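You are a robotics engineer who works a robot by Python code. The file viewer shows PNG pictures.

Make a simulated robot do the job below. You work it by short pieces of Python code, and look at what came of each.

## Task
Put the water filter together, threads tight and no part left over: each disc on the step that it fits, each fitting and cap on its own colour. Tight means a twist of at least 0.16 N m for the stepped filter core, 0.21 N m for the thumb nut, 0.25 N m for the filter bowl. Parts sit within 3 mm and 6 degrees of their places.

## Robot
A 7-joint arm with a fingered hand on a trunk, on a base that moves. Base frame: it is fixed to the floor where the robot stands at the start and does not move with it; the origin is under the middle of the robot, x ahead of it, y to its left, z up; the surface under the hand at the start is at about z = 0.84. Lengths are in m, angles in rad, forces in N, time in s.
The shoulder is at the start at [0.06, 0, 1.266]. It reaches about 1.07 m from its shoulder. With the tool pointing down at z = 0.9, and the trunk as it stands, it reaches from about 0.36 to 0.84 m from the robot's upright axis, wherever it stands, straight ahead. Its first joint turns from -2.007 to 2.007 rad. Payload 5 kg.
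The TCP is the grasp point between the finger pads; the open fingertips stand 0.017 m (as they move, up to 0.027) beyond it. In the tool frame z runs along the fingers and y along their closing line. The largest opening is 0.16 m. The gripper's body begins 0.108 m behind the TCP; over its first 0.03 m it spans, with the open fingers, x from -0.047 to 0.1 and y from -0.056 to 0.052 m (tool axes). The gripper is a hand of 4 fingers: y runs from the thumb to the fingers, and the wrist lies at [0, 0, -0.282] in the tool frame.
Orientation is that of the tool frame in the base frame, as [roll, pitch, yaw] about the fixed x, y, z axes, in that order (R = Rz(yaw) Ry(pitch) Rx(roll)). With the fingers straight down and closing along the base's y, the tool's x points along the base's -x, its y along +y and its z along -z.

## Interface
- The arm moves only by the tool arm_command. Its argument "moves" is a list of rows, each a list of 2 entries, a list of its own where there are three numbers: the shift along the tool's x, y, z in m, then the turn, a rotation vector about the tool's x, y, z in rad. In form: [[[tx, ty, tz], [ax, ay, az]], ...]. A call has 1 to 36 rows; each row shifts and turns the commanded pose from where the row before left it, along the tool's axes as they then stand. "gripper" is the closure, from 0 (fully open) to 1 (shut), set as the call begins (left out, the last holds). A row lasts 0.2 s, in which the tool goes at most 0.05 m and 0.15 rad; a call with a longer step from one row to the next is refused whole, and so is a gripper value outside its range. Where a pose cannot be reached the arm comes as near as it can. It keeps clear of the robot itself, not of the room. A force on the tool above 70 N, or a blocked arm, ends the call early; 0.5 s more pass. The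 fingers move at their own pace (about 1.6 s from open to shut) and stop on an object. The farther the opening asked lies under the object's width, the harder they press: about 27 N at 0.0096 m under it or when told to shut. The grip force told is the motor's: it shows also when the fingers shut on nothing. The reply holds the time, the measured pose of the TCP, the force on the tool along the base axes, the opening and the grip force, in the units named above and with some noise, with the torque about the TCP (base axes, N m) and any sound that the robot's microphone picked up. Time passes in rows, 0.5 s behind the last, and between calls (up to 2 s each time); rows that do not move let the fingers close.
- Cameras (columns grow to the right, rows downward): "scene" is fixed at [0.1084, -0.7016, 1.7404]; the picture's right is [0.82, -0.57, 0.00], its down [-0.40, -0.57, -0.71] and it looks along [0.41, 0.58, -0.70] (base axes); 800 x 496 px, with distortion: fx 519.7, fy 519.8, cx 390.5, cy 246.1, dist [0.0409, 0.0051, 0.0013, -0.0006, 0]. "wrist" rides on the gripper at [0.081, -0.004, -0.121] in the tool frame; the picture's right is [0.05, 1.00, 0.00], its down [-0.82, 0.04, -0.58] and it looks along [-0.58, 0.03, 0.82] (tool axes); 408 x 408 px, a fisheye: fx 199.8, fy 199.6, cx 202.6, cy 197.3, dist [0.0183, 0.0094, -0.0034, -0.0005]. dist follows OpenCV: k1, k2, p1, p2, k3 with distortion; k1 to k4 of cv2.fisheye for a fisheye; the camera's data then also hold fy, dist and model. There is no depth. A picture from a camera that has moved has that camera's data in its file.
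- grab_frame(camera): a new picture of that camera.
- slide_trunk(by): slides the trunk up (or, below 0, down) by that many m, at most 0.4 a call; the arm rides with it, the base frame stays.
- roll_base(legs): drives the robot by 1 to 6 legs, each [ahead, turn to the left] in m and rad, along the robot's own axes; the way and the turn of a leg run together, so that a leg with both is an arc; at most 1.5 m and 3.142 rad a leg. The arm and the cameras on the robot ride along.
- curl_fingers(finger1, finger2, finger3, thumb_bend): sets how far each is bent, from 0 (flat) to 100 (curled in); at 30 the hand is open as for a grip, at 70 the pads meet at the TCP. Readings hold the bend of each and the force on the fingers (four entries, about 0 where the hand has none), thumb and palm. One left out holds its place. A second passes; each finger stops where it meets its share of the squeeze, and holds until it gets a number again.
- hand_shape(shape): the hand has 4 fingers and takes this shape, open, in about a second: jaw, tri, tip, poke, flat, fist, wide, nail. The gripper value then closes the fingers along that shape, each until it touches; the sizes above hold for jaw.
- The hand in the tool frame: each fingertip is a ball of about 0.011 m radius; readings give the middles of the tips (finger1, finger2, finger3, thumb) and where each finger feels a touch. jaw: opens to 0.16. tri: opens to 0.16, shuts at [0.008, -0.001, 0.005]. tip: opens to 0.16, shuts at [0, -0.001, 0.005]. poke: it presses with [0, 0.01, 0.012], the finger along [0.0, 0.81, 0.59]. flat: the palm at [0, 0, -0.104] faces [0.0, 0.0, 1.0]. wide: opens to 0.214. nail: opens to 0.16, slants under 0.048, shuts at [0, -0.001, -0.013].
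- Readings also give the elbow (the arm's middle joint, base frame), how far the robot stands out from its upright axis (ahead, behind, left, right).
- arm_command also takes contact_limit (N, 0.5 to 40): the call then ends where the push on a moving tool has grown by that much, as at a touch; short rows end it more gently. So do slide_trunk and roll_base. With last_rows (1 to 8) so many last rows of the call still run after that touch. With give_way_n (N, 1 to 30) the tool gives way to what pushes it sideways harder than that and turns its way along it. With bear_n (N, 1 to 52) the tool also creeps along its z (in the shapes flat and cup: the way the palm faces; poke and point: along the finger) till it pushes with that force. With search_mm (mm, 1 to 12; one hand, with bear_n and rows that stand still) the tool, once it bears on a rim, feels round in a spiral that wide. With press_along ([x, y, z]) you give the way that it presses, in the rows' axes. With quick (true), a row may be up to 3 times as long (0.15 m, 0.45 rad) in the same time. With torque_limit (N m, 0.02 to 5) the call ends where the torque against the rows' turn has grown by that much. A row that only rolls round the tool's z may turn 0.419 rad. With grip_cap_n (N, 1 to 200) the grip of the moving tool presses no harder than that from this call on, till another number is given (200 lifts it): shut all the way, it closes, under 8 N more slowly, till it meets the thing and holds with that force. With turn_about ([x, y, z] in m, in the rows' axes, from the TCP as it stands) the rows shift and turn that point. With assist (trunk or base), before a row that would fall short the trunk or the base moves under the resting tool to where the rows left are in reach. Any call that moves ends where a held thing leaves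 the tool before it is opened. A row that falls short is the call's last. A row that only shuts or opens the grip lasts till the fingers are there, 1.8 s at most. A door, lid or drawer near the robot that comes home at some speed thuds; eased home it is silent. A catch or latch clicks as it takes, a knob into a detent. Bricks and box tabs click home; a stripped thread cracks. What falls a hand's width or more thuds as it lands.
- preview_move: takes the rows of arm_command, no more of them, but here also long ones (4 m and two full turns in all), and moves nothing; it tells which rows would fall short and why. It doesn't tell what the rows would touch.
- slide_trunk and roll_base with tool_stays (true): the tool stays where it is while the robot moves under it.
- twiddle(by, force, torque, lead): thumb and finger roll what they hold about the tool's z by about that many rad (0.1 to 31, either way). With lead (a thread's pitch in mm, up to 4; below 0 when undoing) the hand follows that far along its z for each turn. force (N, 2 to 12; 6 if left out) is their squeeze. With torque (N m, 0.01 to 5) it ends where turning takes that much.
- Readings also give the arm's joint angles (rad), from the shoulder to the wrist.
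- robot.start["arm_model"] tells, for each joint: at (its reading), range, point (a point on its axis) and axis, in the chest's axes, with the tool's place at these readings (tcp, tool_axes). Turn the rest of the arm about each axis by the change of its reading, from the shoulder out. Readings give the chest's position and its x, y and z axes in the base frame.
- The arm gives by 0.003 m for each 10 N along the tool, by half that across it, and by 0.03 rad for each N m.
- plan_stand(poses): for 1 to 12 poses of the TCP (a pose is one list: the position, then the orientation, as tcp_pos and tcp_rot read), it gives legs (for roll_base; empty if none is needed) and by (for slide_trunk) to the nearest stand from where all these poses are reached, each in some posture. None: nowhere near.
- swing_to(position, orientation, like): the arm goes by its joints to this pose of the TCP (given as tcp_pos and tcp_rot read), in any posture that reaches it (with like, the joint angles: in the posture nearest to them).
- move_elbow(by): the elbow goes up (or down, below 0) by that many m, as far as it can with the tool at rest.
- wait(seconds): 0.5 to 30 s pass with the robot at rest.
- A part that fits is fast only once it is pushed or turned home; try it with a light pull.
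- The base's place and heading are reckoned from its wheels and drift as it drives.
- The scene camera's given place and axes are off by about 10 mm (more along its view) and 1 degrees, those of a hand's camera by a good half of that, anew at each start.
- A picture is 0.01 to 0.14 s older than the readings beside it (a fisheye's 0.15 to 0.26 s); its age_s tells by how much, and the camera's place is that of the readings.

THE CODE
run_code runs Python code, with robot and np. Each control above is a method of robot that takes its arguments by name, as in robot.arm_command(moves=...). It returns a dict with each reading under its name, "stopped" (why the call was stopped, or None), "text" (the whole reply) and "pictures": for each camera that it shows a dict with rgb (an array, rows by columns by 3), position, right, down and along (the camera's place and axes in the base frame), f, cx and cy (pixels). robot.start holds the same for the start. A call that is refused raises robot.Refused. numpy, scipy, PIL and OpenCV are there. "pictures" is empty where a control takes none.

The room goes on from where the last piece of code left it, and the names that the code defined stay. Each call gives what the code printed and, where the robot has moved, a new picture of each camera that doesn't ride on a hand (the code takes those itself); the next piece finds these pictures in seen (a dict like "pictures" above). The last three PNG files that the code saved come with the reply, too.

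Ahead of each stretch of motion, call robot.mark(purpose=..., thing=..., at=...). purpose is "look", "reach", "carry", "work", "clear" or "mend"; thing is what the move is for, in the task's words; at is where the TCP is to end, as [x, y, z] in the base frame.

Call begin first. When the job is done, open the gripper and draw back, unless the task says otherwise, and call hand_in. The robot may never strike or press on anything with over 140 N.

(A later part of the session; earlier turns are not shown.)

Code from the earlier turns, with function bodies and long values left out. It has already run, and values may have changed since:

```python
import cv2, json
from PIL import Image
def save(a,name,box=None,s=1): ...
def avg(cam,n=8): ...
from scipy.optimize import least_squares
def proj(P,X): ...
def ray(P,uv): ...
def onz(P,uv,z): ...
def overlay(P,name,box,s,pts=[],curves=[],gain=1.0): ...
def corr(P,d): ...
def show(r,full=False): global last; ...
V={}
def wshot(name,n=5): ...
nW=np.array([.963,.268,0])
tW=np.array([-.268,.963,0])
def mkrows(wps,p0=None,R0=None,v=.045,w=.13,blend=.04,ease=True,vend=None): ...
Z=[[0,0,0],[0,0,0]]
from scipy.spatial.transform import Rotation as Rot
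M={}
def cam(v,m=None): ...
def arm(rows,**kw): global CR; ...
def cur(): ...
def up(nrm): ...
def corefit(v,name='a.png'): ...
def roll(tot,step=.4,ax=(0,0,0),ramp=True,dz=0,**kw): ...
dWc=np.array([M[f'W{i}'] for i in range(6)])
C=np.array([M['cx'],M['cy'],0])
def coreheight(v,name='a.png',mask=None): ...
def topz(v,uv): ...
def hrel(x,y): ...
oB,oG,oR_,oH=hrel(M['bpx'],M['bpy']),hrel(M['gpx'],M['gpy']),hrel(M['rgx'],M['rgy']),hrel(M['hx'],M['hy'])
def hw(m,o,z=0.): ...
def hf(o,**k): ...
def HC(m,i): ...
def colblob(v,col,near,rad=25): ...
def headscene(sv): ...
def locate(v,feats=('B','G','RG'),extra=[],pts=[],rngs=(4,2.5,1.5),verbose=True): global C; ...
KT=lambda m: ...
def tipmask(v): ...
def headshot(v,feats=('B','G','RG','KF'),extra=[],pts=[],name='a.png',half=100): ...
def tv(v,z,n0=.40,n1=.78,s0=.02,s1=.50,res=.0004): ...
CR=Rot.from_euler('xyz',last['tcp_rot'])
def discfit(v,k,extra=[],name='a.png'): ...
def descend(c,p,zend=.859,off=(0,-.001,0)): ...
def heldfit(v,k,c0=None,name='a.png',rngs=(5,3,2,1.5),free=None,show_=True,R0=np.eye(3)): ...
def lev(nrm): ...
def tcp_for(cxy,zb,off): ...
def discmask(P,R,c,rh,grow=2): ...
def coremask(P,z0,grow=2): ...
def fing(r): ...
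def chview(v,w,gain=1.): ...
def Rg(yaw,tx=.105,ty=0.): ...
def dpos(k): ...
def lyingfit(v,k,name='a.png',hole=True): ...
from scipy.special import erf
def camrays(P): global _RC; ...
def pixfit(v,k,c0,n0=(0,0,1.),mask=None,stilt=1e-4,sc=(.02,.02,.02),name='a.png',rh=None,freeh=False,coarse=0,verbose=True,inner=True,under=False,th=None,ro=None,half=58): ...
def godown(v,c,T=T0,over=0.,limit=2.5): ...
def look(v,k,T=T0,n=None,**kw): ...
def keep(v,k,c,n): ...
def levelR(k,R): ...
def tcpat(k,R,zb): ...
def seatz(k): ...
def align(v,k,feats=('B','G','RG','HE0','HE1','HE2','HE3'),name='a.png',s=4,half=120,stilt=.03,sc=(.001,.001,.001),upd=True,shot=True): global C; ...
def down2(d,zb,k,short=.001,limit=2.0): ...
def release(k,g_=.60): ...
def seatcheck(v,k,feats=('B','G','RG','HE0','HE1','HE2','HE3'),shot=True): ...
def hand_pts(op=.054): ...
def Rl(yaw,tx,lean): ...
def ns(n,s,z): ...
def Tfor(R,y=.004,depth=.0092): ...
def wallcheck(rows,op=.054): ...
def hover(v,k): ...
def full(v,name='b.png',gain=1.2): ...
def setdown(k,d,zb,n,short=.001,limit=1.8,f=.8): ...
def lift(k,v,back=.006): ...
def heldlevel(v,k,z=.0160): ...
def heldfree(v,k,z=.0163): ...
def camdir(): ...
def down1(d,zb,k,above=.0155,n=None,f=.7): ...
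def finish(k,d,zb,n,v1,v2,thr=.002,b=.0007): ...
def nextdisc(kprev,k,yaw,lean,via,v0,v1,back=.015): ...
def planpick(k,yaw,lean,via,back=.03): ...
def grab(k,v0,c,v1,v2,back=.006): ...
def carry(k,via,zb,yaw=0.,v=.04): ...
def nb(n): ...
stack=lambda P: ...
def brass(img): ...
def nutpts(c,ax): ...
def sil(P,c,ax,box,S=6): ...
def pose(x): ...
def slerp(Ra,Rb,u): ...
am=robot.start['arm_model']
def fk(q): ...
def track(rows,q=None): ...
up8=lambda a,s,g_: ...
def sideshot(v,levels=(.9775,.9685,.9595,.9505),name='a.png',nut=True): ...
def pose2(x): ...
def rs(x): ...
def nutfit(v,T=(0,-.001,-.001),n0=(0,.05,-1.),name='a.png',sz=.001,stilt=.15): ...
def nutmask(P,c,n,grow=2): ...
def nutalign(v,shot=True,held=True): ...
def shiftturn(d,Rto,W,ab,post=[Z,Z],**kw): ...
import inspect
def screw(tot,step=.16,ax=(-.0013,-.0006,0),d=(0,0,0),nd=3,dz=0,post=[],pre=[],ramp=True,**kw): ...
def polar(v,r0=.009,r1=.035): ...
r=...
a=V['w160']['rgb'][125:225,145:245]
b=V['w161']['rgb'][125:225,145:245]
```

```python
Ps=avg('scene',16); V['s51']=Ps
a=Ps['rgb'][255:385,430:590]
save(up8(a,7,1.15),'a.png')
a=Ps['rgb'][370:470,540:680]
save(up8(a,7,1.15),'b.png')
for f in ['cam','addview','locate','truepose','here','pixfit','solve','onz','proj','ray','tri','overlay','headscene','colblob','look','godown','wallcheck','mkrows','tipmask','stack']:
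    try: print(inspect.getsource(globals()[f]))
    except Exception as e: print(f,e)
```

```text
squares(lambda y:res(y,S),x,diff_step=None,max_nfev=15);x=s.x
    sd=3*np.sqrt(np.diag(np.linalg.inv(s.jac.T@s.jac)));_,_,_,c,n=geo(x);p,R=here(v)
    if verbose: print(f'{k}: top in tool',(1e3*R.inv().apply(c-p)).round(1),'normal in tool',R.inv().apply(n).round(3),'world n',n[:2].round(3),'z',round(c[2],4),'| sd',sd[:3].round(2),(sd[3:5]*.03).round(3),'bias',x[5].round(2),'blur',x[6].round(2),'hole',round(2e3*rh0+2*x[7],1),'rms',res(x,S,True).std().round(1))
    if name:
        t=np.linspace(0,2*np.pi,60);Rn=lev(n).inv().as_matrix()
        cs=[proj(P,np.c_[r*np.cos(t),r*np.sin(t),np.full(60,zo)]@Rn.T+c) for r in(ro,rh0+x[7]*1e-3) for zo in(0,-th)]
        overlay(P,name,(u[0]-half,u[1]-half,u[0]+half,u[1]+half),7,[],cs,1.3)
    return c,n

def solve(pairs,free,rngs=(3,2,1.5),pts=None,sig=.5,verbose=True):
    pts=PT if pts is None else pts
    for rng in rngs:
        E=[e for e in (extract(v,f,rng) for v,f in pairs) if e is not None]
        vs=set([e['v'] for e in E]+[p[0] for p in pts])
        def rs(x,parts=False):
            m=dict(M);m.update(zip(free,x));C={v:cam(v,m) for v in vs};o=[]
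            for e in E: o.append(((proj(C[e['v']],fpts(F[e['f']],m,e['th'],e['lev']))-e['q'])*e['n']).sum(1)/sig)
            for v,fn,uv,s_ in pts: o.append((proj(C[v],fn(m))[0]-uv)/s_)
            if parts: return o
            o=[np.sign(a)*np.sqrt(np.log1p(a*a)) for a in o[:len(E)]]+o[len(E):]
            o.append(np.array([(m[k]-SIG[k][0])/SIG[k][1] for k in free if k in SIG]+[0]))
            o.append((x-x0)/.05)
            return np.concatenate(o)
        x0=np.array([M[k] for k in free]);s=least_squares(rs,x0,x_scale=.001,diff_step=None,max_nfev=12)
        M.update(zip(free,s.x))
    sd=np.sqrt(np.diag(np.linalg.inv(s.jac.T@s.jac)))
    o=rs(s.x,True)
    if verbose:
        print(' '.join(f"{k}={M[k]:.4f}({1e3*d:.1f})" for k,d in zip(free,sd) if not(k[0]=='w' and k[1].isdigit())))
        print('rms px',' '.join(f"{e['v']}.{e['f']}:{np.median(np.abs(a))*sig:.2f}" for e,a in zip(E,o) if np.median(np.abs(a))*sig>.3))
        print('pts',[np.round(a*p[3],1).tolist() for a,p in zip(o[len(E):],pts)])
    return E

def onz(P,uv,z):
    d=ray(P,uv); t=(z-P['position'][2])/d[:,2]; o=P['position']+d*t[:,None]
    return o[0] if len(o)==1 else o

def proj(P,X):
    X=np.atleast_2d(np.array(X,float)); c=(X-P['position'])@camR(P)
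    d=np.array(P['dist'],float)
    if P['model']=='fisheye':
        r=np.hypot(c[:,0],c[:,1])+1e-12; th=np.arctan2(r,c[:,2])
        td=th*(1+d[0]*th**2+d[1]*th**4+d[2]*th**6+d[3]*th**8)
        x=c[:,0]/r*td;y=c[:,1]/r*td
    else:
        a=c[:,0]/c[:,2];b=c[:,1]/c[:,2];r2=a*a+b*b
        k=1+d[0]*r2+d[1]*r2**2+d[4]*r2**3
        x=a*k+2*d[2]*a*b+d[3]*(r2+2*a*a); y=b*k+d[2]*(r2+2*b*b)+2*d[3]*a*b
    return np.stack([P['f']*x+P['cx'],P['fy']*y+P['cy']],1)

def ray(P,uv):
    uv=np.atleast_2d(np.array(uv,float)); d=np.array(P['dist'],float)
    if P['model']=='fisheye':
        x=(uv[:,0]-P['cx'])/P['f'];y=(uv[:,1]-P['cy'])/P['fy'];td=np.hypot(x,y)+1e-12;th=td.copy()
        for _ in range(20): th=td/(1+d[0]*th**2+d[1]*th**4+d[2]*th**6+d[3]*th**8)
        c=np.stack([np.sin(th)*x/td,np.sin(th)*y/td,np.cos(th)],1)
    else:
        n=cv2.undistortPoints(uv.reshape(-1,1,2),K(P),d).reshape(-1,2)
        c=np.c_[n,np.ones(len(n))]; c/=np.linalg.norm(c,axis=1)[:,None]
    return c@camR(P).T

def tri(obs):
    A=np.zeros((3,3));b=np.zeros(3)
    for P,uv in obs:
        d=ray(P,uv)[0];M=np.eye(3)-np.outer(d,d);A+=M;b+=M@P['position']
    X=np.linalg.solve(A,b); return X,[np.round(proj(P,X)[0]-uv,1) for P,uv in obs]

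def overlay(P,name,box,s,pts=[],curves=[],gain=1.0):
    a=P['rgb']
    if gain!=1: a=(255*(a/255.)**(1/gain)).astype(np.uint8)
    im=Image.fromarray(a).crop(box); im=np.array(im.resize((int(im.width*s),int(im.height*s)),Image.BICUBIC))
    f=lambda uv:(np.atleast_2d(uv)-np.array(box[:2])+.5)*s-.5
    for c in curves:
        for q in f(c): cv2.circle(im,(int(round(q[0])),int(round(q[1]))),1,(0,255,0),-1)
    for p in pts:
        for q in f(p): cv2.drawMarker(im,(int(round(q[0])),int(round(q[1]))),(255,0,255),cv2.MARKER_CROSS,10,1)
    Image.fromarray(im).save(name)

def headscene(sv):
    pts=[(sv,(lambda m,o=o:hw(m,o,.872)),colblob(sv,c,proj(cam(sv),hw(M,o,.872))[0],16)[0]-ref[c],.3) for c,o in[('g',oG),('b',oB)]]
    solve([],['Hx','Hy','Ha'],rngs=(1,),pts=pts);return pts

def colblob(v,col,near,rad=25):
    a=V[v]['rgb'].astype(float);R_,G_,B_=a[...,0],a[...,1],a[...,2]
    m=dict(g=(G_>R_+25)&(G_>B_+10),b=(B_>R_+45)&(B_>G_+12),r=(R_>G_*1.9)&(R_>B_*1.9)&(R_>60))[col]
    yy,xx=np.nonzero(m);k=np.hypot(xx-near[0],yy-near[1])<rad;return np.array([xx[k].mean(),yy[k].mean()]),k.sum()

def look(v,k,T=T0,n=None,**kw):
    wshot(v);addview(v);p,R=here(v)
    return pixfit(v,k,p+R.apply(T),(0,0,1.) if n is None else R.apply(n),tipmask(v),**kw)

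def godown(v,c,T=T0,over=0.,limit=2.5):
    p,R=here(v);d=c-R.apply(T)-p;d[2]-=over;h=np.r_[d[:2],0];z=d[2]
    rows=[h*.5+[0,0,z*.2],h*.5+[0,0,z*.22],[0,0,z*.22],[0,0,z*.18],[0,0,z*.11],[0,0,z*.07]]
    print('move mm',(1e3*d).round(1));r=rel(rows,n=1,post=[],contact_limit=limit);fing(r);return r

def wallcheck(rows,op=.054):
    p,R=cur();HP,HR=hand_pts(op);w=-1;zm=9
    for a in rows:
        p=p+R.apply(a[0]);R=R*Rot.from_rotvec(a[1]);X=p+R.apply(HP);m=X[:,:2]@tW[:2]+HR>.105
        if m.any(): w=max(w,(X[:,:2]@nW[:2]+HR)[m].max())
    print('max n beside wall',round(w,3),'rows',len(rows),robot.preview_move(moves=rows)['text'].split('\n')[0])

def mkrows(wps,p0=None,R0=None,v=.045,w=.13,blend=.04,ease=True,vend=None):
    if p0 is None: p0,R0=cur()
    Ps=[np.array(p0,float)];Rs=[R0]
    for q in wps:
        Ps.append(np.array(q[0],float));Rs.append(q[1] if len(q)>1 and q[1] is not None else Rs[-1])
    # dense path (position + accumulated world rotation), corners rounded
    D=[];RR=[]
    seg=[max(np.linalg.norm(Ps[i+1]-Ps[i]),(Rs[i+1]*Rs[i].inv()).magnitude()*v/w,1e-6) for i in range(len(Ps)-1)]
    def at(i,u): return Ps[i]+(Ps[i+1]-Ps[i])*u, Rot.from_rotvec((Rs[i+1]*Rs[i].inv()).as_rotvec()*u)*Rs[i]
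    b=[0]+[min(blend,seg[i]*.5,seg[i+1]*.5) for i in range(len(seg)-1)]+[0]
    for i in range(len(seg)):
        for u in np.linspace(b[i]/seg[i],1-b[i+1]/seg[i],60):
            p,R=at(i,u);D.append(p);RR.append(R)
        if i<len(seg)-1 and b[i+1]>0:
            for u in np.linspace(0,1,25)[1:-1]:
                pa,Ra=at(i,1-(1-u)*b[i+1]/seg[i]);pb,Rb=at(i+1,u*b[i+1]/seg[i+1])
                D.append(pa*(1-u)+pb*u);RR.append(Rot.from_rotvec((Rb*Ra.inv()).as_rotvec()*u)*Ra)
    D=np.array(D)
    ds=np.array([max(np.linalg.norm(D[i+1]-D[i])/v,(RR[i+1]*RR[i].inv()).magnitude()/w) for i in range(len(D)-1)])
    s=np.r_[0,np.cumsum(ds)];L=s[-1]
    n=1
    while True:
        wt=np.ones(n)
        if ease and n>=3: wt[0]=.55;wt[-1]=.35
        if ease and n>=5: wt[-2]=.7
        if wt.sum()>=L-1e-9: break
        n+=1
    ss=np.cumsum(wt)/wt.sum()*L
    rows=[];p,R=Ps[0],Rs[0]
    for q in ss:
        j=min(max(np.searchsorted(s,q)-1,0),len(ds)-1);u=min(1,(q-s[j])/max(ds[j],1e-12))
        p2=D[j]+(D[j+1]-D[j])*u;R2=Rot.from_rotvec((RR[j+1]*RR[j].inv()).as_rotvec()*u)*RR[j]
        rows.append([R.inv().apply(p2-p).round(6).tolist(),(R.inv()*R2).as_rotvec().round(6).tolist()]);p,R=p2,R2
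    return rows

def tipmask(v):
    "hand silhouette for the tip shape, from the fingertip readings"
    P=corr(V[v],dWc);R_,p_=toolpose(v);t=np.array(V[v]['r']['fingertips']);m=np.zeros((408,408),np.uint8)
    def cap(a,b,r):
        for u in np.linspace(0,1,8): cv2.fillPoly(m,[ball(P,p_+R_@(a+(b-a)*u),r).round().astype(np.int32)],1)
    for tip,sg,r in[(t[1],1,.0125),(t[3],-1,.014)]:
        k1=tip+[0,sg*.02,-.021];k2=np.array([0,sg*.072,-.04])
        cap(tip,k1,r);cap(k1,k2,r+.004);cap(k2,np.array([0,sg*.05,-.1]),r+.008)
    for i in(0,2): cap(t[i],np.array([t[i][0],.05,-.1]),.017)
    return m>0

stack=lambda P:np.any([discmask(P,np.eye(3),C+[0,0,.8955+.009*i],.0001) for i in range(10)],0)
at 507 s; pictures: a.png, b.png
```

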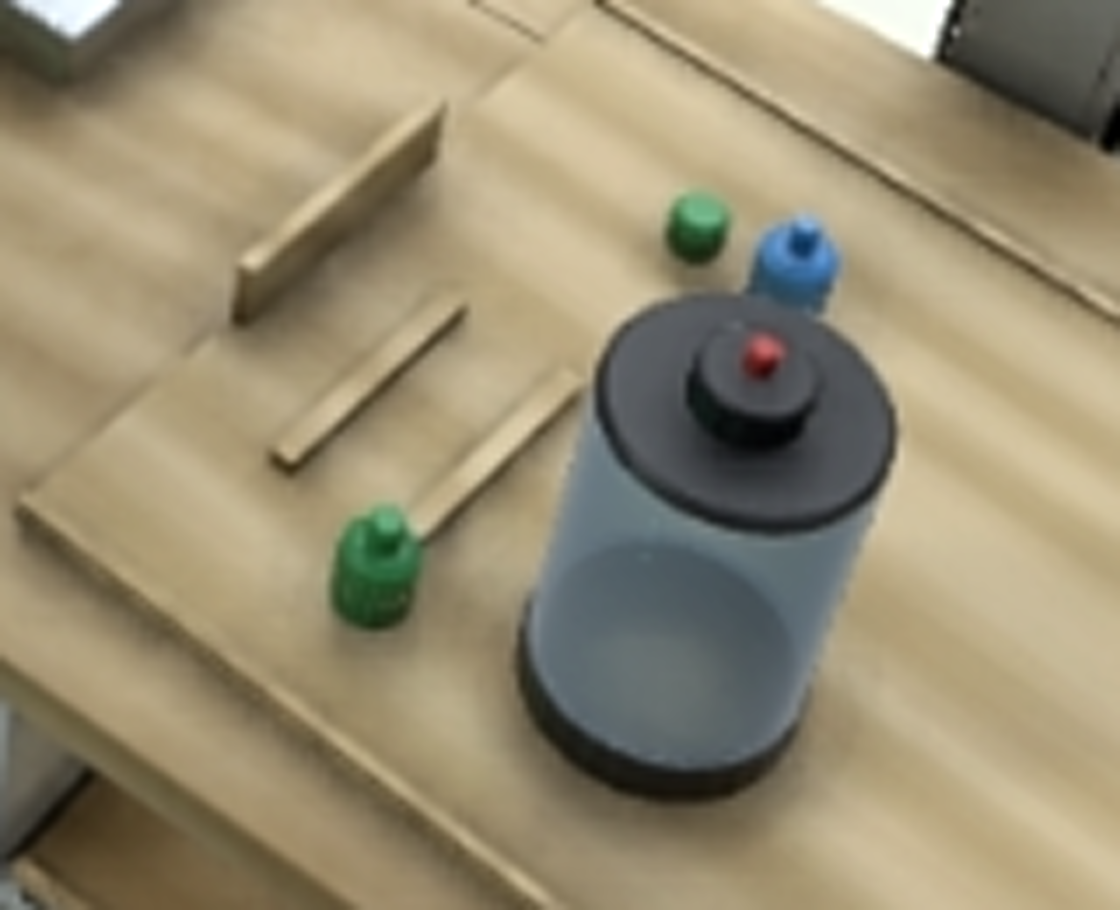

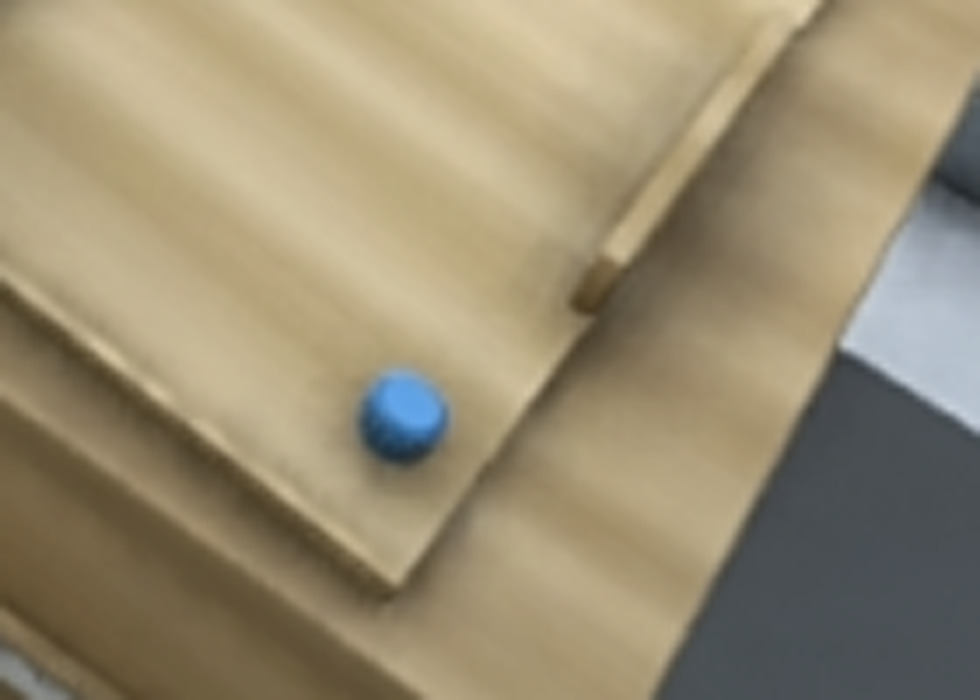

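```python
from scipy.spatial import ConvexHull
_t=np.linspace(0,2*np.pi,40,endpoint=False)
def axR(n):
    n=np.array(n,float)/np.linalg.norm(n);a=np.cross(n,[1,0,0] if abs(n[0])<.9 else [0,1,0]);a/=np.linalg.norm(a);return np.array([a,np.cross(n,a),n])
def cylpolys(P,c,n,segs,ch=.0007):
    A=axR(n);o=[]
    for r,z0,z1 in segs:
        X=np.vstack([np.c_[rr*np.cos(_t),rr*np.sin(_t),np.full(40,z)] for rr,z in((r,z0),(r,z1-ch),(r-ch,z1))])@A+c
        o.append(proj(P,X))
    return o
def sdist(polys,px):
    d=np.full(len(px),1e9)
    for q in polys:
        e=ConvexHull(q).equations;d=np.minimum(d,(px@e[:,:2].T+e[:,2]).max(1))
    return d
def polymask(P,polys,grow=0):
    m=np.zeros(P['rgb'].shape[:2],np.uint8)
    for q in polys: cv2.fillConvexPoly(m,cv2.convexHull(q.round().astype(np.int32)),1)
    if grow: m=cv2.dilate(m,np.ones((2*grow+1,2*grow+1),np.uint8))
    return m>0
def silfit(items,par,sig,ws=(3.5,2.5),coarse=0,name='a.png',verbose=True,half=30,zoom=8,nsec=16):
    """items: (P,geo(par)->(c,n,segs),mask); par: dict in m; sig: dict of free names -> prior sd"""
    par=dict(par);ks=list(sig);p0=np.array([par[k] for k in ks]);sg=np.array([sig[k] for k in ks]);un=np.where(np.array([k in('a','b') for k in ks]),.03,1e-3)
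    mk=lambda x:{**par,**dict(zip(ks,p0+x[:len(ks)]*un))}
    def sel(x,w):
        S=[]
        for P,geo,mask in items:
            pl=cylpolys(P,*geo(mk(x)));q=np.vstack(pl);lo=np.maximum(q.min(0)-w-2,0).astype(int);hi=np.minimum(q.max(0)+w+2,np.array(P['rgb'].shape[1::-1])-1).astype(int)
            xx,yy=np.meshgrid(np.arange(lo[0],hi[0]+1),np.arange(lo[1],hi[1]+1));px=np.c_[xx.ravel(),yy.ravel()];d=sdist(pl,px);k=np.abs(d)<w
            if mask is not None: k&=~mask[px[:,1],px[:,0]]
            px=px[k];e=px-(q.min(0)+q.max(0))/2;b=((np.arctan2(e[:,1],e[:,0])+np.pi)/(2*np.pi)*nsec).astype(int)%nsec
            S.append((px,b,P['rgb'][px[:,1],px[:,0]].astype(float)))
        return S
    def res(x,S,img=False):
        o=[];m=mk(x)
        for (P,geo,_),(px,b,Y) in zip(items,S):
            d=sdist(cylpolys(P,*geo(m)),px)-x[-2];a=.5+.5*erf(-d/(x[-1]*1.414));A=np.c_[a,1-a,(1-a)*d.clip(0,None)/4,a*(-d).clip(0,None)/4]
            N=np.zeros((nsec,4,4));B=np.zeros((nsec,4,3));np.add.at(N,b,A[:,:,None]*A[:,None,:]);np.add.at(B,b,A[:,:,None]*Y[:,None,:])
            N+=np.diag([1e-3,1e-3,.3,.6]);co=np.linalg.solve(N,B);o.append((np.einsum('pi,pic->pc',A,co[b])-Y).ravel())
        e=np.concatenate(o)
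        if img: return e
        e=e/6;e=np.sign(e)*np.sqrt(np.log1p(e*e))
        return np.r_[e,3*x[:len(ks)]*un/sg,3*x[-2]/.12,3*(x[-1]-.8)/.15]
    x=np.r_[np.zeros(len(ks)),0,.8]
    if coarse:
        S=sel(x,3+coarse*1.2);best=None
        for dx in np.arange(-coarse,coarse+.1,1.):
            for dy in np.arange(-coarse,coarse+.1,1.):
                xx=x.copy();xx[:2]=dx,dy;q=(res(xx,S)**2).sum()
                if best is None or q<best[0]: best=(q,xx)
        x=best[1]
    for w in ws:
        S=sel(x,w);s=least_squares(lambda y:res(y,S),x,jac=lambda y:np.array([(res(y+.02*e,S)-res(y-.02*e,S))/.04 for e in np.eye(len(y))]).T,max_nfev=15);x=s.x
    sd=3*np.sqrt(np.diag(np.linalg.inv(s.jac.T@s.jac)));m=mk(x)
    if verbose: print(' '.join(f"{k}={m[k]*(1 if k in 'ab' else 1e3):.{3 if k in 'ab' else 1}f}({d*(.03 if k in 'ab' else 1):.2f})" for k,d in zip(ks,sd)),'| bias',x[-2].round(2),'blur',x[-1].round(2),'rms',res(x,S,True).std().round(1))
    if name:
        ims=[]
        for P,geo,mask in items:
            pl=cylpolys(P,*geo(m));q=np.vstack(pl);u=((q.min(0)+q.max(0))/2).round().astype(int);cs=[]
            for q in pl:
                h=q[ConvexHull(q).vertices];h=np.vstack([np.linspace(h[i-1],h[i],max(2,int(np.linalg.norm(h[i]-h[i-1])*.9)))[:-1] for i in range(len(h))]);cs.append(h[sdist(pl,h)>-.05])
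            overlay(P,'_t.png',(u[0]-half,u[1]-half,u[0]+half,u[1]+half),zoom,[],[],1.25);im=np.array(Image.open('_t.png'));os.remove('_t.png')
            for q in (np.vstack(cs)-(u-half)+.5)*zoom-.5: cv2.circle(im,(int(round(q[0])),int(round(q[1]))),1,(255,0,255),-1)
            ims.append(im)
        global SIL;SIL=np.hstack(ims)
        if name!='-': save(SIL,name)
    return m
import os
nrm=lambda m:np.array([m.get('a',0),m.get('b',0),1.])
fitsegs=lambda m:[(m['r'],0,m['h']),(m['rs'],m['h']-.001,m['H'])]
capsegs=lambda m:[(m['r'],0,m['h'])]
gfit=lambda m:(np.array([m['x'],m['y'],m['z']]),nrm(m),fitsegs(m) if 'rs' in m else capsegs(m))
Ps=cam('s51')
print(onz(Ps,[430+375/7,255+600/7],.846),onz(Ps,[540+400/7,370+430/7],.846))
bowlm=polymask(Ps,cylpolys(Ps,np.array([.6588,-.3705,.846]),[0,0,1],[(.040,0,.1295),(.016,.129,.143),(.005,.14,.155)]),2)
PART={};ims=[]
x,y,_=onz(Ps,[430+375/7,255+595/7],.846)
PART['gf']=silfit([(Ps,gfit,None)],dict(x=x,y=y,z=.846,r=.011,h=.026,rs=.004,H=.037),dict(x=.01,y=.01,r=.003,h=.005,rs=.002,H=.005),coarse=3,name='-',half=18,zoom=9);ims.append(SIL)
PART['bf']=silfit([(Ps,gfit,bowlm)],{**PART['gf'],'x':.7908,'y':-.2915},dict(x=.01,y=.01,r=.002,h=.001,rs=.001,H=.001),coarse=3,name='-',half=18,zoom=9);ims.append(SIL)
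PART['gc']=silfit([(Ps,gfit,None)],dict(x=.7855,y=-.2577,z=.846,r=.008,h=.015),dict(x=.01,y=.01,r=.003,h=.004),coarse=3,name='-',half=18,zoom=9);ims.append(SIL)
x,y,_=onz(Ps,[540+400/7,370+425/7],.846)
PART['bc']=silfit([(Ps,gfit,None)],dict(x=x,y=y,z=.846,r=.008,h=.015),dict(x=.01,y=.01,r=.003,h=.004),coarse=3,name='-',half=18,zoom=9);ims.append(SIL)
save(np.hstack(ims),'a.png')
```

```text
[ 0.6106 -0.3059  0.846 ] [ 0.6506 -0.5627  0.846 ]
x=610.2(0.49) y=-302.8(0.37) r=12.1(0.35) h=23.7(1.37) rs=4.2(0.58) H=39.3(1.42) | bias 0.01 blur 0.65 rms 8.5
x=788.9(0.95) y=-293.2(0.68) r=12.5(0.52) h=24.7(0.88) rs=3.0(0.69) H=38.3(0.88) | bias -0.03 blur 0.77 rms 10.8
x=785.5(0.56) y=-258.4(0.43) r=9.0(0.37) h=14.2(1.37) | bias 0.01 blur 0.67 rms 4.6
x=648.9(0.63) y=-561.4(0.34) r=9.1(0.41) h=14.6(1.69) | bias 0.0 blur 0.84 rms 5.5
at 507 s; pictures: a.png
```

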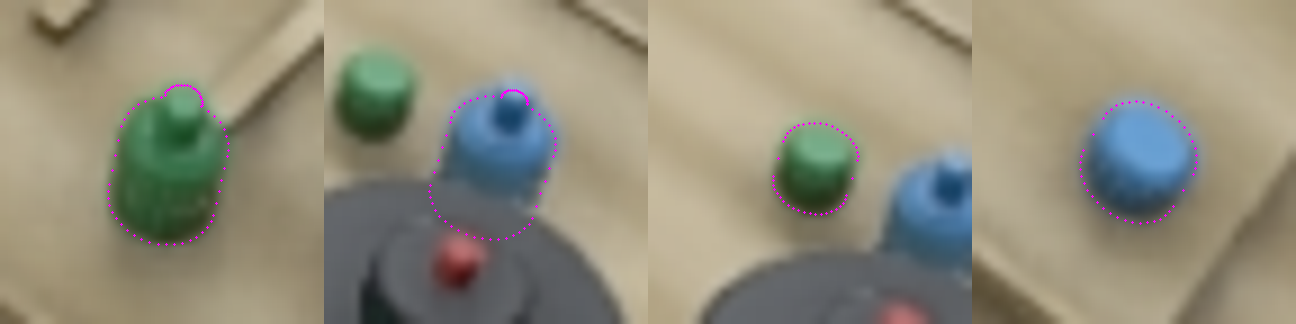

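```python
cp=lambda u,v:[430+(u+.5)/7-.5,255+(v+.5)/7-.5]
print('handle foot',onz(Ps,cp(241,320),.846))
for z in(.866,.872,.876): print(z,onz(Ps,cp(246,268),z),onz(Ps,cp(438,108),z))
print('rail1',onz(Ps,cp(280,455),.852),onz(Ps,cp(457,298),.852),'foot',onz(Ps,cp(287,470),.846))
print('rail2',onz(Ps,cp(412,520),.852),onz(Ps,cp(572,376),.852))
cp2=lambda u,v:[540+(u+.5)/7-.5,370+(v+.5)/7-.5]
print('handle2 foot',onz(Ps,cp2(585,308),.846),onz(Ps,cp2(612,258),.872),onz(Ps,cp2(785,10),.872))
print(oG,oB,hw(M,oG,.868),hw(M,oB,.868))
print(am['range'])
print(last['joint angles'])
```

```text
handle foot [ 0.6453 -0.2022  0.846 ]
0.866 [ 0.6478 -0.1984  0.866 ] [ 0.7425 -0.1817  0.866 ]
0.872 [ 0.6441 -0.2018  0.872 ] [ 0.7381 -0.1853  0.872 ]
0.876 [ 0.6417 -0.2041  0.876 ] [ 0.7352 -0.1876  0.876 ]
rail1 [ 0.618 -0.252  0.852] [ 0.7035 -0.2366  0.852 ] foot [ 0.6196 -0.2545  0.846 ]
rail2 [ 0.6351 -0.2921  0.852 ] [ 0.712  -0.2792  0.852 ]
handle2 foot [ 0.7168 -0.5663  0.846 ] [ 0.7161 -0.5652  0.872 ] [ 0.8144 -0.5444  0.872 ]
[-0.0001 -0.078 ] [-0.0001  0.078 ] [ 0.7096 -0.0592  0.868 ] [0.6722 0.0922 0.868 ]
[[-1.95477, 1.95477], [-0.31416, 2.70526], [-2.56563, 2.56563], [0.03491, 2.56563], [-2.86234, 2.86234], [-2.86234, 2.86234], [-3.00197, 3.00197]]
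[-0.342, 0.332, 0.093, 1.569, -0.443, 1.45, 1.916]
at 507 s; pictures: none, as the robot has not moved
```

```python
ims=[cv2.resize(V[v]['rgb'],None,fx=1.8,fy=1.8,interpolation=cv2.INTER_CUBIC) for v in('w139','w148','w141','w146')]
save(np.vstack([np.hstack(ims[:2]),np.hstack(ims[2:])]),'a.png')
save(up8(Ps['rgb'][0:420,480:800],3,1.1),'b.png')
```

```text
at 507 s; pictures: a.png, b.png
```

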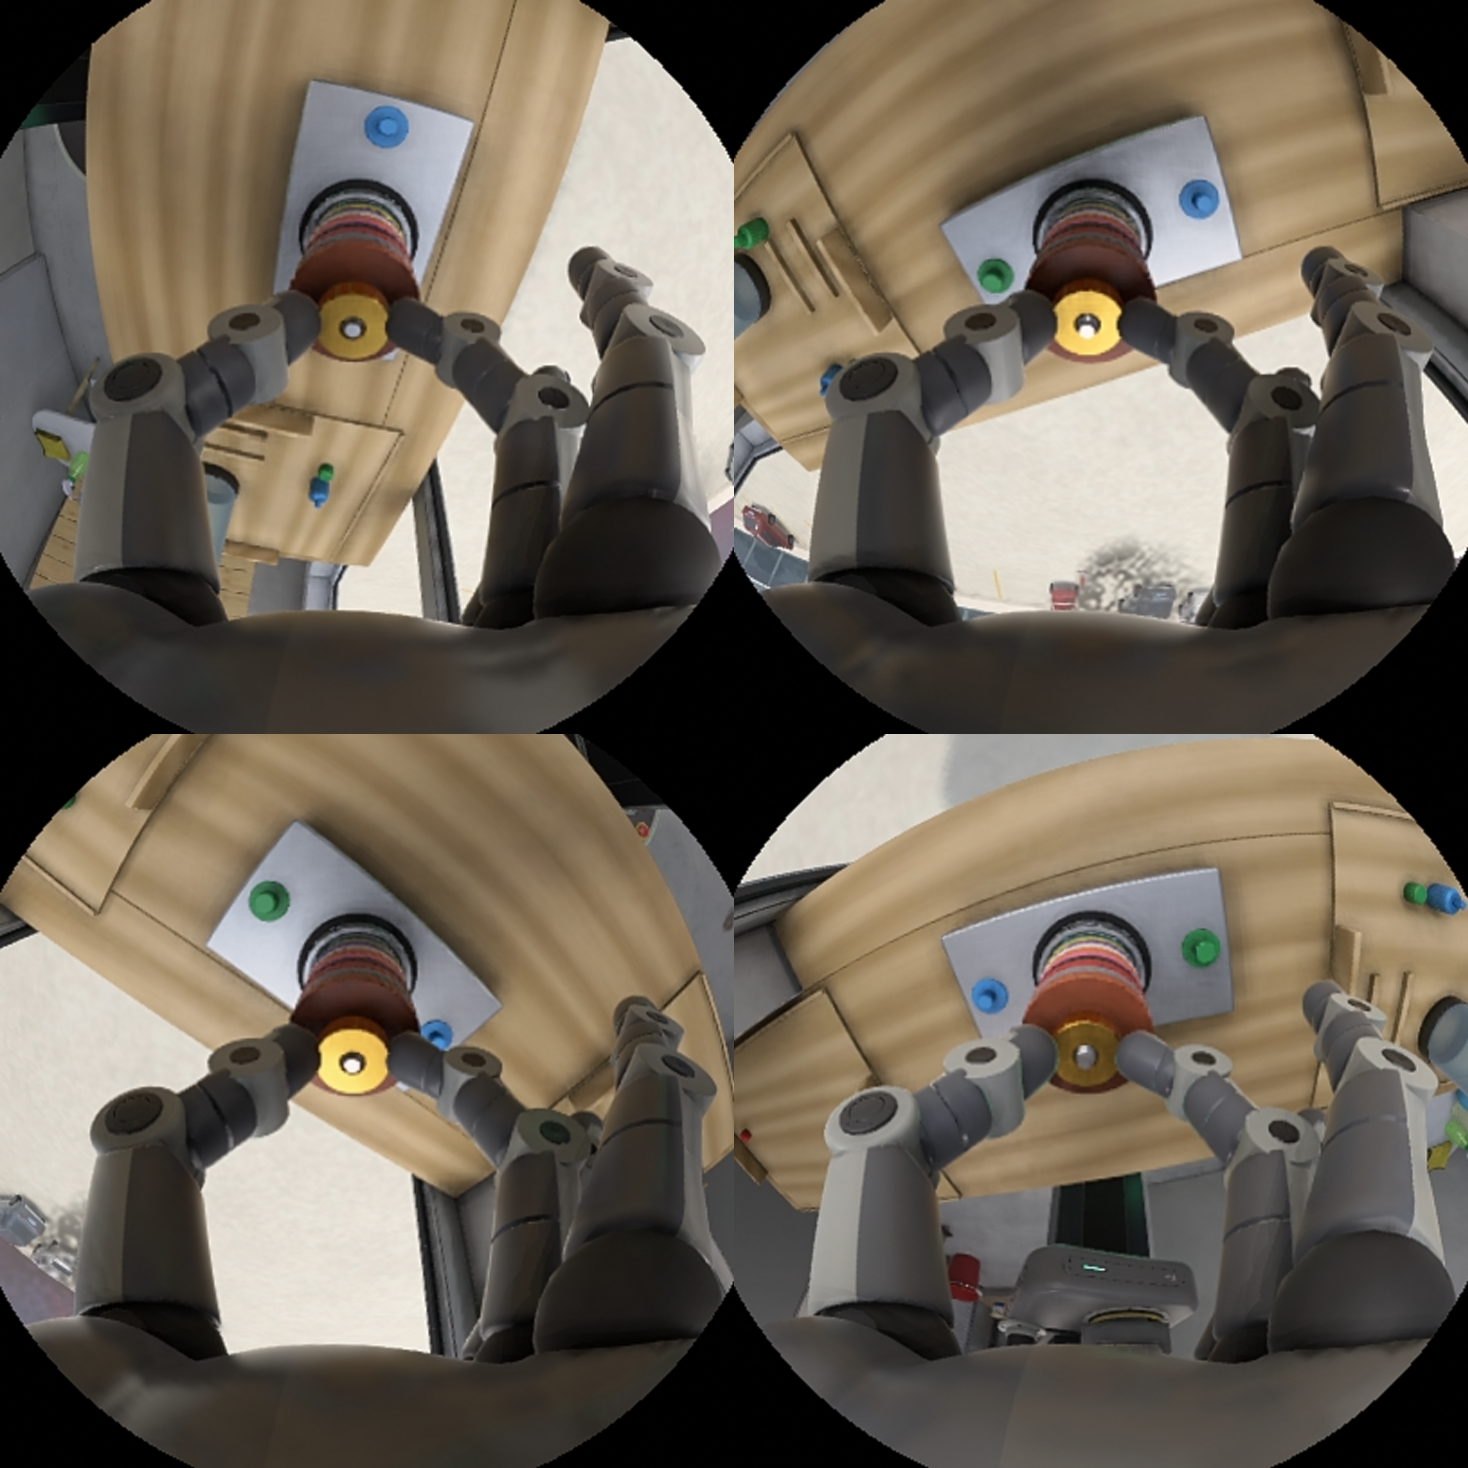

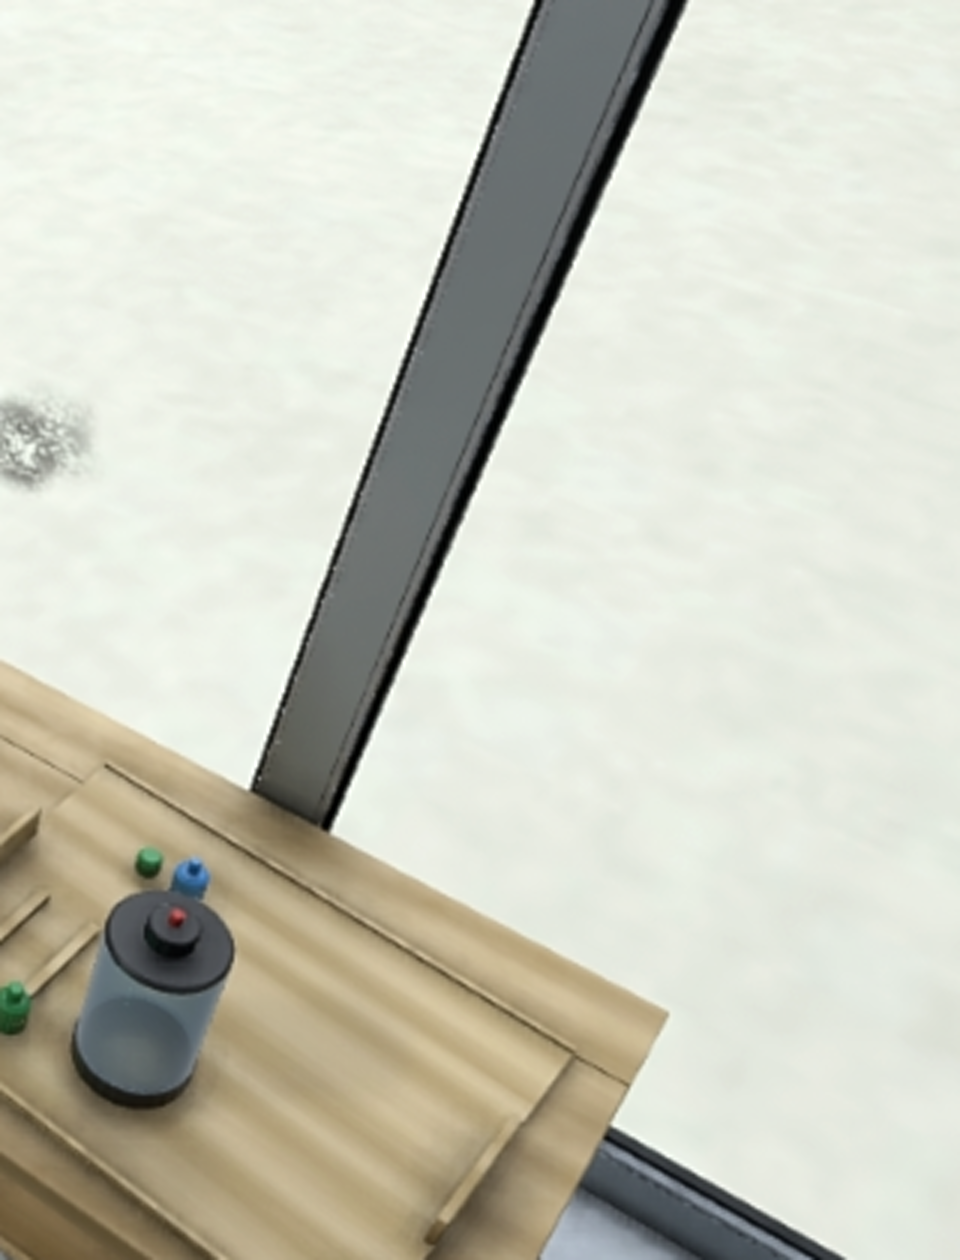

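```python
tons=lambda X:np.round([X[:2]@nW[:2],X[:2]@tW[:2],X[2]],4)
sp=lambda u,v:[480+(u+.5)/3-.5,(v+.5)/3-.5]
for u,v in[(252,790),(330,832),(667,1014),(100,712)]: print('back edge',tons(onz(Ps,sp(u,v),.84)))
Pw=corr(V['w139'],dWc)
def vline(P1,u1,P2,u2):
    a=ray(P1,u1)[0][:2];b=ray(P2,u2)[0][:2];t=np.linalg.solve(np.c_[a,-b],(P2['position']-P1['position'])[:2]);return tons(np.r_[P1['position'][:2]+a*t[0],0])
for uw in[(408,520),(420,590),(424,500),(437,590),(441,480),(457,600)]:
    print(uw,vline(Ps,sp(400,400),Pw,np.array(uw)/1.8),vline(Ps,sp(388,400),Pw,np.array(uw)/1.8),vline(Ps,sp(490,400),Pw,np.array(uw)/1.8))
```

```text
back edge [ 0.8168 -0.4801  0.84  ]
back edge [ 0.8154 -0.5456  0.84  ]
back edge [ 0.8092 -0.7917  0.84  ]
back edge [ 0.8157 -0.344   0.84  ]
(408, 520) [ 0.7829 -0.4929  0.    ] [ 0.781  -0.4868  0.    ] [ 0.7961 -0.5372  0.    ]
(420, 590) [ 0.7895 -0.4912  0.    ] [ 0.7876 -0.4851  0.    ] [ 0.8036 -0.5357  0.    ]
(424, 500) [ 0.8053 -0.4874  0.    ] [ 0.803  -0.4812  0.    ] [ 0.8215 -0.5323  0.    ]
(437, 590) [ 0.8078 -0.4868  0.    ] [ 0.8055 -0.4806  0.    ] [ 0.8243 -0.5318  0.    ]
(441, 480) [ 0.831  -0.4811  0.    ] [ 0.8283 -0.4749  0.    ] [ 0.8508 -0.5267  0.    ]
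(457, 600) [ 0.8278 -0.4819  0.    ] [ 0.8252 -0.4757  0.    ] [ 0.8471 -0.5274  0.    ]
at 507 s; pictures: none, as the robot has not moved
```

```python
def hand2(op=.034):
    h=op/2;S=[((0,-h-.0135,.004),.012,'thumb'),((0,h+.0115,.006),.010,'f2')]
    for x in(-.004,.004): S+=[((x,-h-.033,-.017),.013,'thumb'),((x,-h-.05,-.04),.016,'thumb'),((x,-.06,-.075),.017,'thumb'),((x,-.05,-.095),.017,'thumb'),((x,h+.03,-.015),.012,'f2'),((x,h+.05,-.04),.014,'f2')]
    for x in(-.03,.03):
        for a,b,r in[((x,.122,-.014),(x,.045,-.1),.014),((x,.095,.004),(x,.092,-.05),.0125)]:
            for u in np.linspace(0,1,7): S+=[(np.array(a)*(1-u)+np.array(b)*u,r,'spare')]
    for a in np.linspace(0,6.28,20): S+=[((.038*np.cos(a),.044*np.sin(a),-.116),.012,'palm'),((.04*np.cos(a),.046*np.sin(a),-.135),.012,'palm')]
    for x in(-.036,.036):
        for y in(-.02,0,.02,.04): S+=[((x,y,-.116),.012,'palm')]
    for y in(-.014,.006): S+=[((.085,y,-.124),.016,'cam'),((.06,y,-.13),.012,'cam')]
    S+=[((-.055,y,z),.015,'box') for y in(-.02,.02) for z in(-.145,-.17)]+[((0,0,-.282),.065,'wrist')]
    return np.array([s[0] for s in S],float),np.array([s[1] for s in S]),[s[2] for s in S]
def dcyl(X,x,y,r,z1):
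    a=np.hypot(X[:,0]-x,X[:,1]-y)-r;b=X[:,2]-z1;return np.hypot(a.clip(0),b.clip(0))+np.minimum(np.maximum(a,b),0)
def dseg(X,a,b,w,z1):
    a=np.array(a);e=np.array(b)-a;u=((X[:,:2]-a)@e/(e@e)).clip(0,1);p=np.linalg.norm(X[:,:2]-a-u[:,None]*e,axis=1)-w;q=X[:,2]-z1;return np.hypot(p.clip(0),q.clip(0))+np.minimum(np.maximum(p,q),0)
BW=[.6588,-.3705]
OBS=dict(bowl=lambda X:np.minimum.reduce([dcyl(X,*BW,.040,.9755),dcyl(X,*BW,.016,.989),dcyl(X,*BW,.005,1.001)]),
 stack=lambda X:np.minimum.reduce([dcyl(X,*C[:2],.029,.9775),dcyl(X,*C[:2],.015,.9895),dcyl(X,*C[:2],.004,.9945),dcyl(X,*C[:2],.035,.89)]),
 handle=lambda X:np.minimum(dseg(X,(.644,-.2018),(.738,-.1853),.004,.873),dseg(X,(.716,-.565),(.8144,-.5444),.004,.873)),
 rails=lambda X:np.minimum(dseg(X,(.618,-.252),(.7035,-.2366),.004,.8525),dseg(X,(.627,-.2935),(.712,-.2792),.004,.8525)),
 glass=lambda X:.828-X[:,:2]@nW[:2],
 post=lambda X:dseg(X,(.83*nW+-.505*tW)[:2],(.83*nW+-.525*tW)[:2],.03,3),
 gf=lambda X:dcyl(X,.6102,-.3028,.012,.885),bf=lambda X:np.minimum(dcyl(X,.79,-.292,.0125,.871),dcyl(X,.79,-.292,.004,.885)),gc=lambda X:dcyl(X,.7855,-.2584,.009,.861),bc=lambda X:dcyl(X,.649,-.5614,.009,.861))
def clear(p,R,op=.034,skip=(),top=3):
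    HP,HR,HN=hand2(op);X=p+R.apply(HP);o=[]
    for k,f in OBS.items():
        if k in skip: continue
        d=f(X)-HR;i=d.argmin();o.append((round(1e3*d[i]),k,HN[i]))
    return sorted(o)[:top]
def pathclear(rows,op=.034,skip=(),p=None,R=None):
    if p is None: p,R=cur()
    best={}
    for i,a in enumerate(rows):
        p=p+R.apply(a[0]);R=R*Rot.from_rotvec(a[1])
        for d,k,n in clear(p,R,op,skip,20):
            if k not in best or d<best[k][0]: best[k]=(d,k,n,i)
    print('rows',len(rows),sorted(best.values())[:4],robot.preview_move(moves=rows)['text'].split('\n')[0])
for yaw in(-1.1,-.9,-.7,-.5):
    print('pick',yaw,[(l,clear(np.array([.6102,-.3028,.869]),Rg(yaw,.05,l),skip=('gf',),top=2)) for l in(0,.1,.18)])
pg=hw(M,oG,.891);pb=hw(M,oB,.891)
for yaw in(-1.5,-1.7,-1.9,-2.1,-3.7,-4.,-4.3):
    print('place',yaw,[(l,clear(pg,Rg(yaw,.05,l),top=1)) for l in(0,.1,.18)])
```

```text
pick -1.1 [(0, [(0, 'bowl', 'palm'), (2, 'rails', 'f2')]), (0.1, [(2, 'rails', 'f2'), (10, 'bowl', 'palm')]), (0.18, [(0, 'rails', 'spare'), (11, 'handle', 'spare')])]
pick -0.9 [(0, [(-1, 'bowl', 'palm'), (2, 'rails', 'f2')]), (0.1, [(0, 'handle', 'spare'), (2, 'rails', 'f2')]), (0.18, [(-3, 'handle', 'spare'), (2, 'rails', 'f2')])]
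pick -0.7 [(0, [(-7, 'handle', 'spare'), (-2, 'bowl', 'palm')]), (0.1, [(-7, 'handle', 'spare'), (4, 'rails', 'f2')]), (0.18, [(-7, 'handle', 'spare'), (4, 'rails', 'f2')])]
pick -0.5 [(0, [(-4, 'bowl', 'palm'), (-2, 'handle', 'spare')]), (0.1, [(-2, 'handle', 'spare'), (4, 'bowl', 'palm')]), (0.18, [(-2, 'handle', 'spare'), (7, 'rails', 'f2')])]
place -1.5 [(0, [(5, 'stack', 'cam')]), (0.1, [(1, 'stack', 'cam')]), (0.18, [(-2, 'stack', 'palm')])]
place -1.7 [(0, [(6, 'stack', 'cam')]), (0.1, [(3, 'stack', 'cam')]), (0.18, [(-4, 'stack', 'palm')])]
place -1.9 [(0, [(12, 'stack', 'cam')]), (0.1, [(4, 'stack', 'palm')]), (0.18, [(-3, 'stack', 'palm')])]
place -2.1 [(0, [(7, 'stack', 'thumb')]), (0.1, [(-2, 'stack', 'thumb')]), (0.18, [(-10, 'stack', 'thumb')])]
place -3.7 [(0, [(7, 'stack', 'thumb')]), (0.1, [(11, 'stack', 'thumb')]), (0.18, [(12, 'stack', 'thumb')])]
place -4.0 [(0, [(14, 'stack', 'palm')]), (0.1, [(22, 'stack', 'thumb')]), (0.18, [(22, 'stack', 'thumb')])]
place -4.3 [(0, [(18, 'stack', 'palm')]), (0.1, [(27, 'stack', 'palm')]), (0.18, [(31, 'stack', 'thumb')])]
at 507 s; pictures: none, as the robot has not moved
```

```python
robot.mark(purpose='clear',thing='thumb nut',at=[0.692,0.014,1.04])
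r=arm([[[0,0,-.004],[0,0,-.03]]]*2+[Z]);fing(r)
RGF=Rg(-1.1,.05,.1);gfp=np.array([.6102,-.3028,0])
robot.mark(purpose='reach',thing='green fitting',at=[0.6102,-0.3028,0.871])
p0=cur()[0]
wps=[(p0+[0,0,.035],CR),([.675,-.06,1.045],Rg(-3.0,.02,.03)),([.635,-.19,1.04],Rg(-1.9,.04,.07)),(gfp+[-.006,.012,1.0],RGF),(gfp+[-.002,.004,.925],RGF)]
rows=[Z]+mkrows(wps,p0,CR,v=.045,w=.145,blend=.04)+[Z,Z]
pathclear(rows,.036,skip=())
pathclear(rows[4:5],.036)
p,R=cur();o=[]
for a in rows:
    p=p+R.apply(a[0]);R=R*Rot.from_rotvec(a[1]);o.append(clear(p,R,.036,top=1)[0])
print(o)
```

```text
t 507.3 pos [0.6913, 0.0133, 1.0027] rot [-3.13, -0.003, -0.609] F [1.0, -1.8, 14.1] M [0.02, -0.05, -0.13] op 0.016 gf 20.2  
   > touch: [-, [-0.0016, 0.0121, 0.0151], -, [-0.0016, -0.0175, 0.0155]]
   > stops so far: 1
  tips [0.0001, 0.0153, 0.0043] [0.0004, -0.0163, 0.0015] spare z 0.0037 ff [0.0, 20.4, 0.0, 0.0, 22.3, 0.0] touch [None, [-0.0016, 0.0121, 0.0151], None, [-0.0016, -0.0175, 0.0155]]
rows 25 [(5, 'stack', 'thumb', 0), (28, 'gf', 'thumb', 22), (38, 'bowl', 'spare', 22), (45, 'handle', 'spare', 22)] every row is in reach
rows 1 [(-1, 'stack', 'thumb', 0), (80, 'glass', 'cam', 0), (145, 'handle', 'spare', 0), (188, 'rails', 'spare', 0)] every row is in reach
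[(5, 'stack', 'thumb'), (25, 'stack', 'thumb'), (30, 'stack', 'thumb'), (30, 'stack', 'thumb'), (32, 'stack', 'thumb'), (39, 'stack', 'thumb'), (47, 'stack', 'thumb'), (58, 'stack', 'thumb'), (71, 'stack', 'thumb'), (86, 'stack', 'thumb'), (103, 'stack', 'thumb'), (116, 'bowl', 'spare'), (111, 'bowl', 'spare'), (106, 'bowl', 'spare'), (102, 'bowl', 'spare'), (96, 'bowl', 'spare'), (88, 'bowl', 'spare'), (81, 'bowl', 'spare'), (73, 'bowl', 'spare'), (60, 'bowl', 'f2'), (44, 'bowl', 'f2'), (40, 'bowl', 'f2'), (28, 'gf', 'thumb'), (28, 'gf', 'thumb'), (28, 'gf', 'thumb')]
at 507 s; pictures: scene
```

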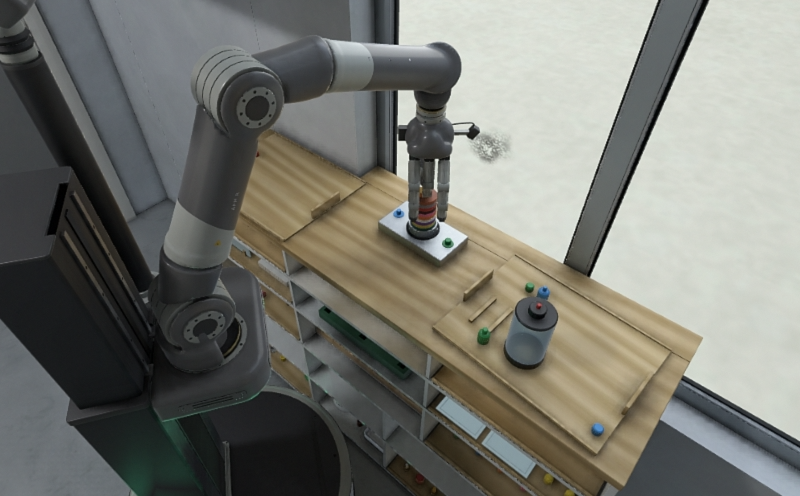

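```python
robot.mark(purpose='mend',thing='thumb nut',at=[0.6913,0.0133,1.0025])
r=arm([[[0,0,.0035],[0,0,.01]]]*2+[[[0,0,0],[0,0,.02]]]*2+[[[0,0,0],[0,0,.008]],Z,Z],turn_about=[-.001,-.002,0]);fing(r)
ms=[robot.wait(seconds=.5)['moment'][2] for i in range(1)];print(ms)
```

```text
t 508.8 pos [0.6912, 0.0135, 1.0025] rot [-3.129, -0.007, -0.666] F [-1.3, -4.8, 26.7] M [-0.07, 0.02, 0.23] op 0.0163 gf 20.1  
   > mean force: [-3.03, -3.5, 26.92]
   > touch: [-, [-0.0003, 0.0121, 0.0152], -, [-0.001, -0.0174, 0.016]]
   > stops so far: 1
  tips [0.0001, 0.0153, 0.0043] [0.0004, -0.0163, 0.0015] spare z 0.0037 ff [0.1, 28.3, 0.0, 0.1, 26.4, 0.0] touch [None, [-0.0003, 0.0121, 0.0152], None, [-0.001, -0.0174, 0.016]]
[0.24]
at 509 s; pictures: scene
```

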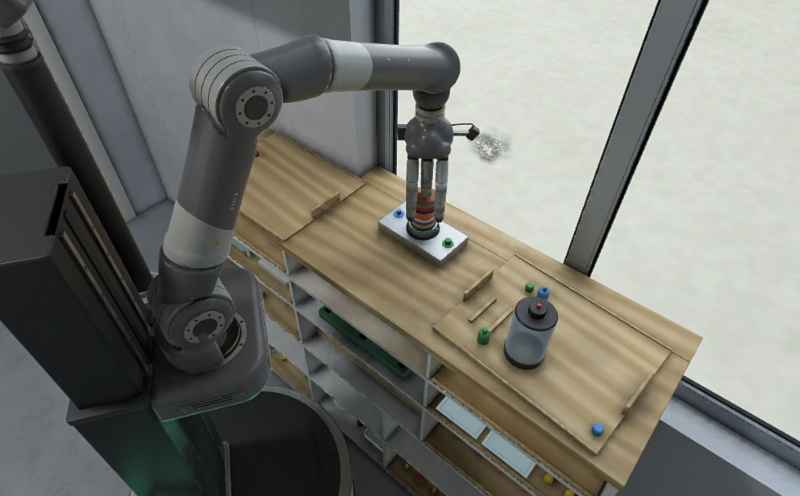

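```python
r=arm([[[0,0,.001],[0,0,.01]],[[0,0,.0005],[0,0,.012]],[[0,0,0],[0,0,.01]],Z,Z],turn_about=[-.001,-.002,0]);fing(r)
ms=[robot.wait(seconds=.5)['moment'][2] for i in range(1)];print(ms)
```

```text
t 510.4 pos [0.6909, 0.0137, 1.0021] rot [-3.124, -0.014, -0.694] F [-2.3, -2.8, 29.8] M [-0.01, -0.03, 0.33] op 0.0165 gf 19.6  
   > mean force: [-1.67, -2.84, 30.05]
   > touch: [-, [-0.0003, 0.0117, 0.0148], -, [-0.0021, -0.017, 0.0161]]
   > stops so far: 1
  tips [0.0001, 0.0153, 0.0043] [0.0004, -0.0163, 0.0015] spare z 0.0037 ff [0.0, 30.3, 0.0, 0.1, 28.0, 0.0] touch [None, [-0.0003, 0.0117, 0.0148], None, [-0.0021, -0.017, 0.0161]]
[0.3]
at 511 s; pictures: scene
```

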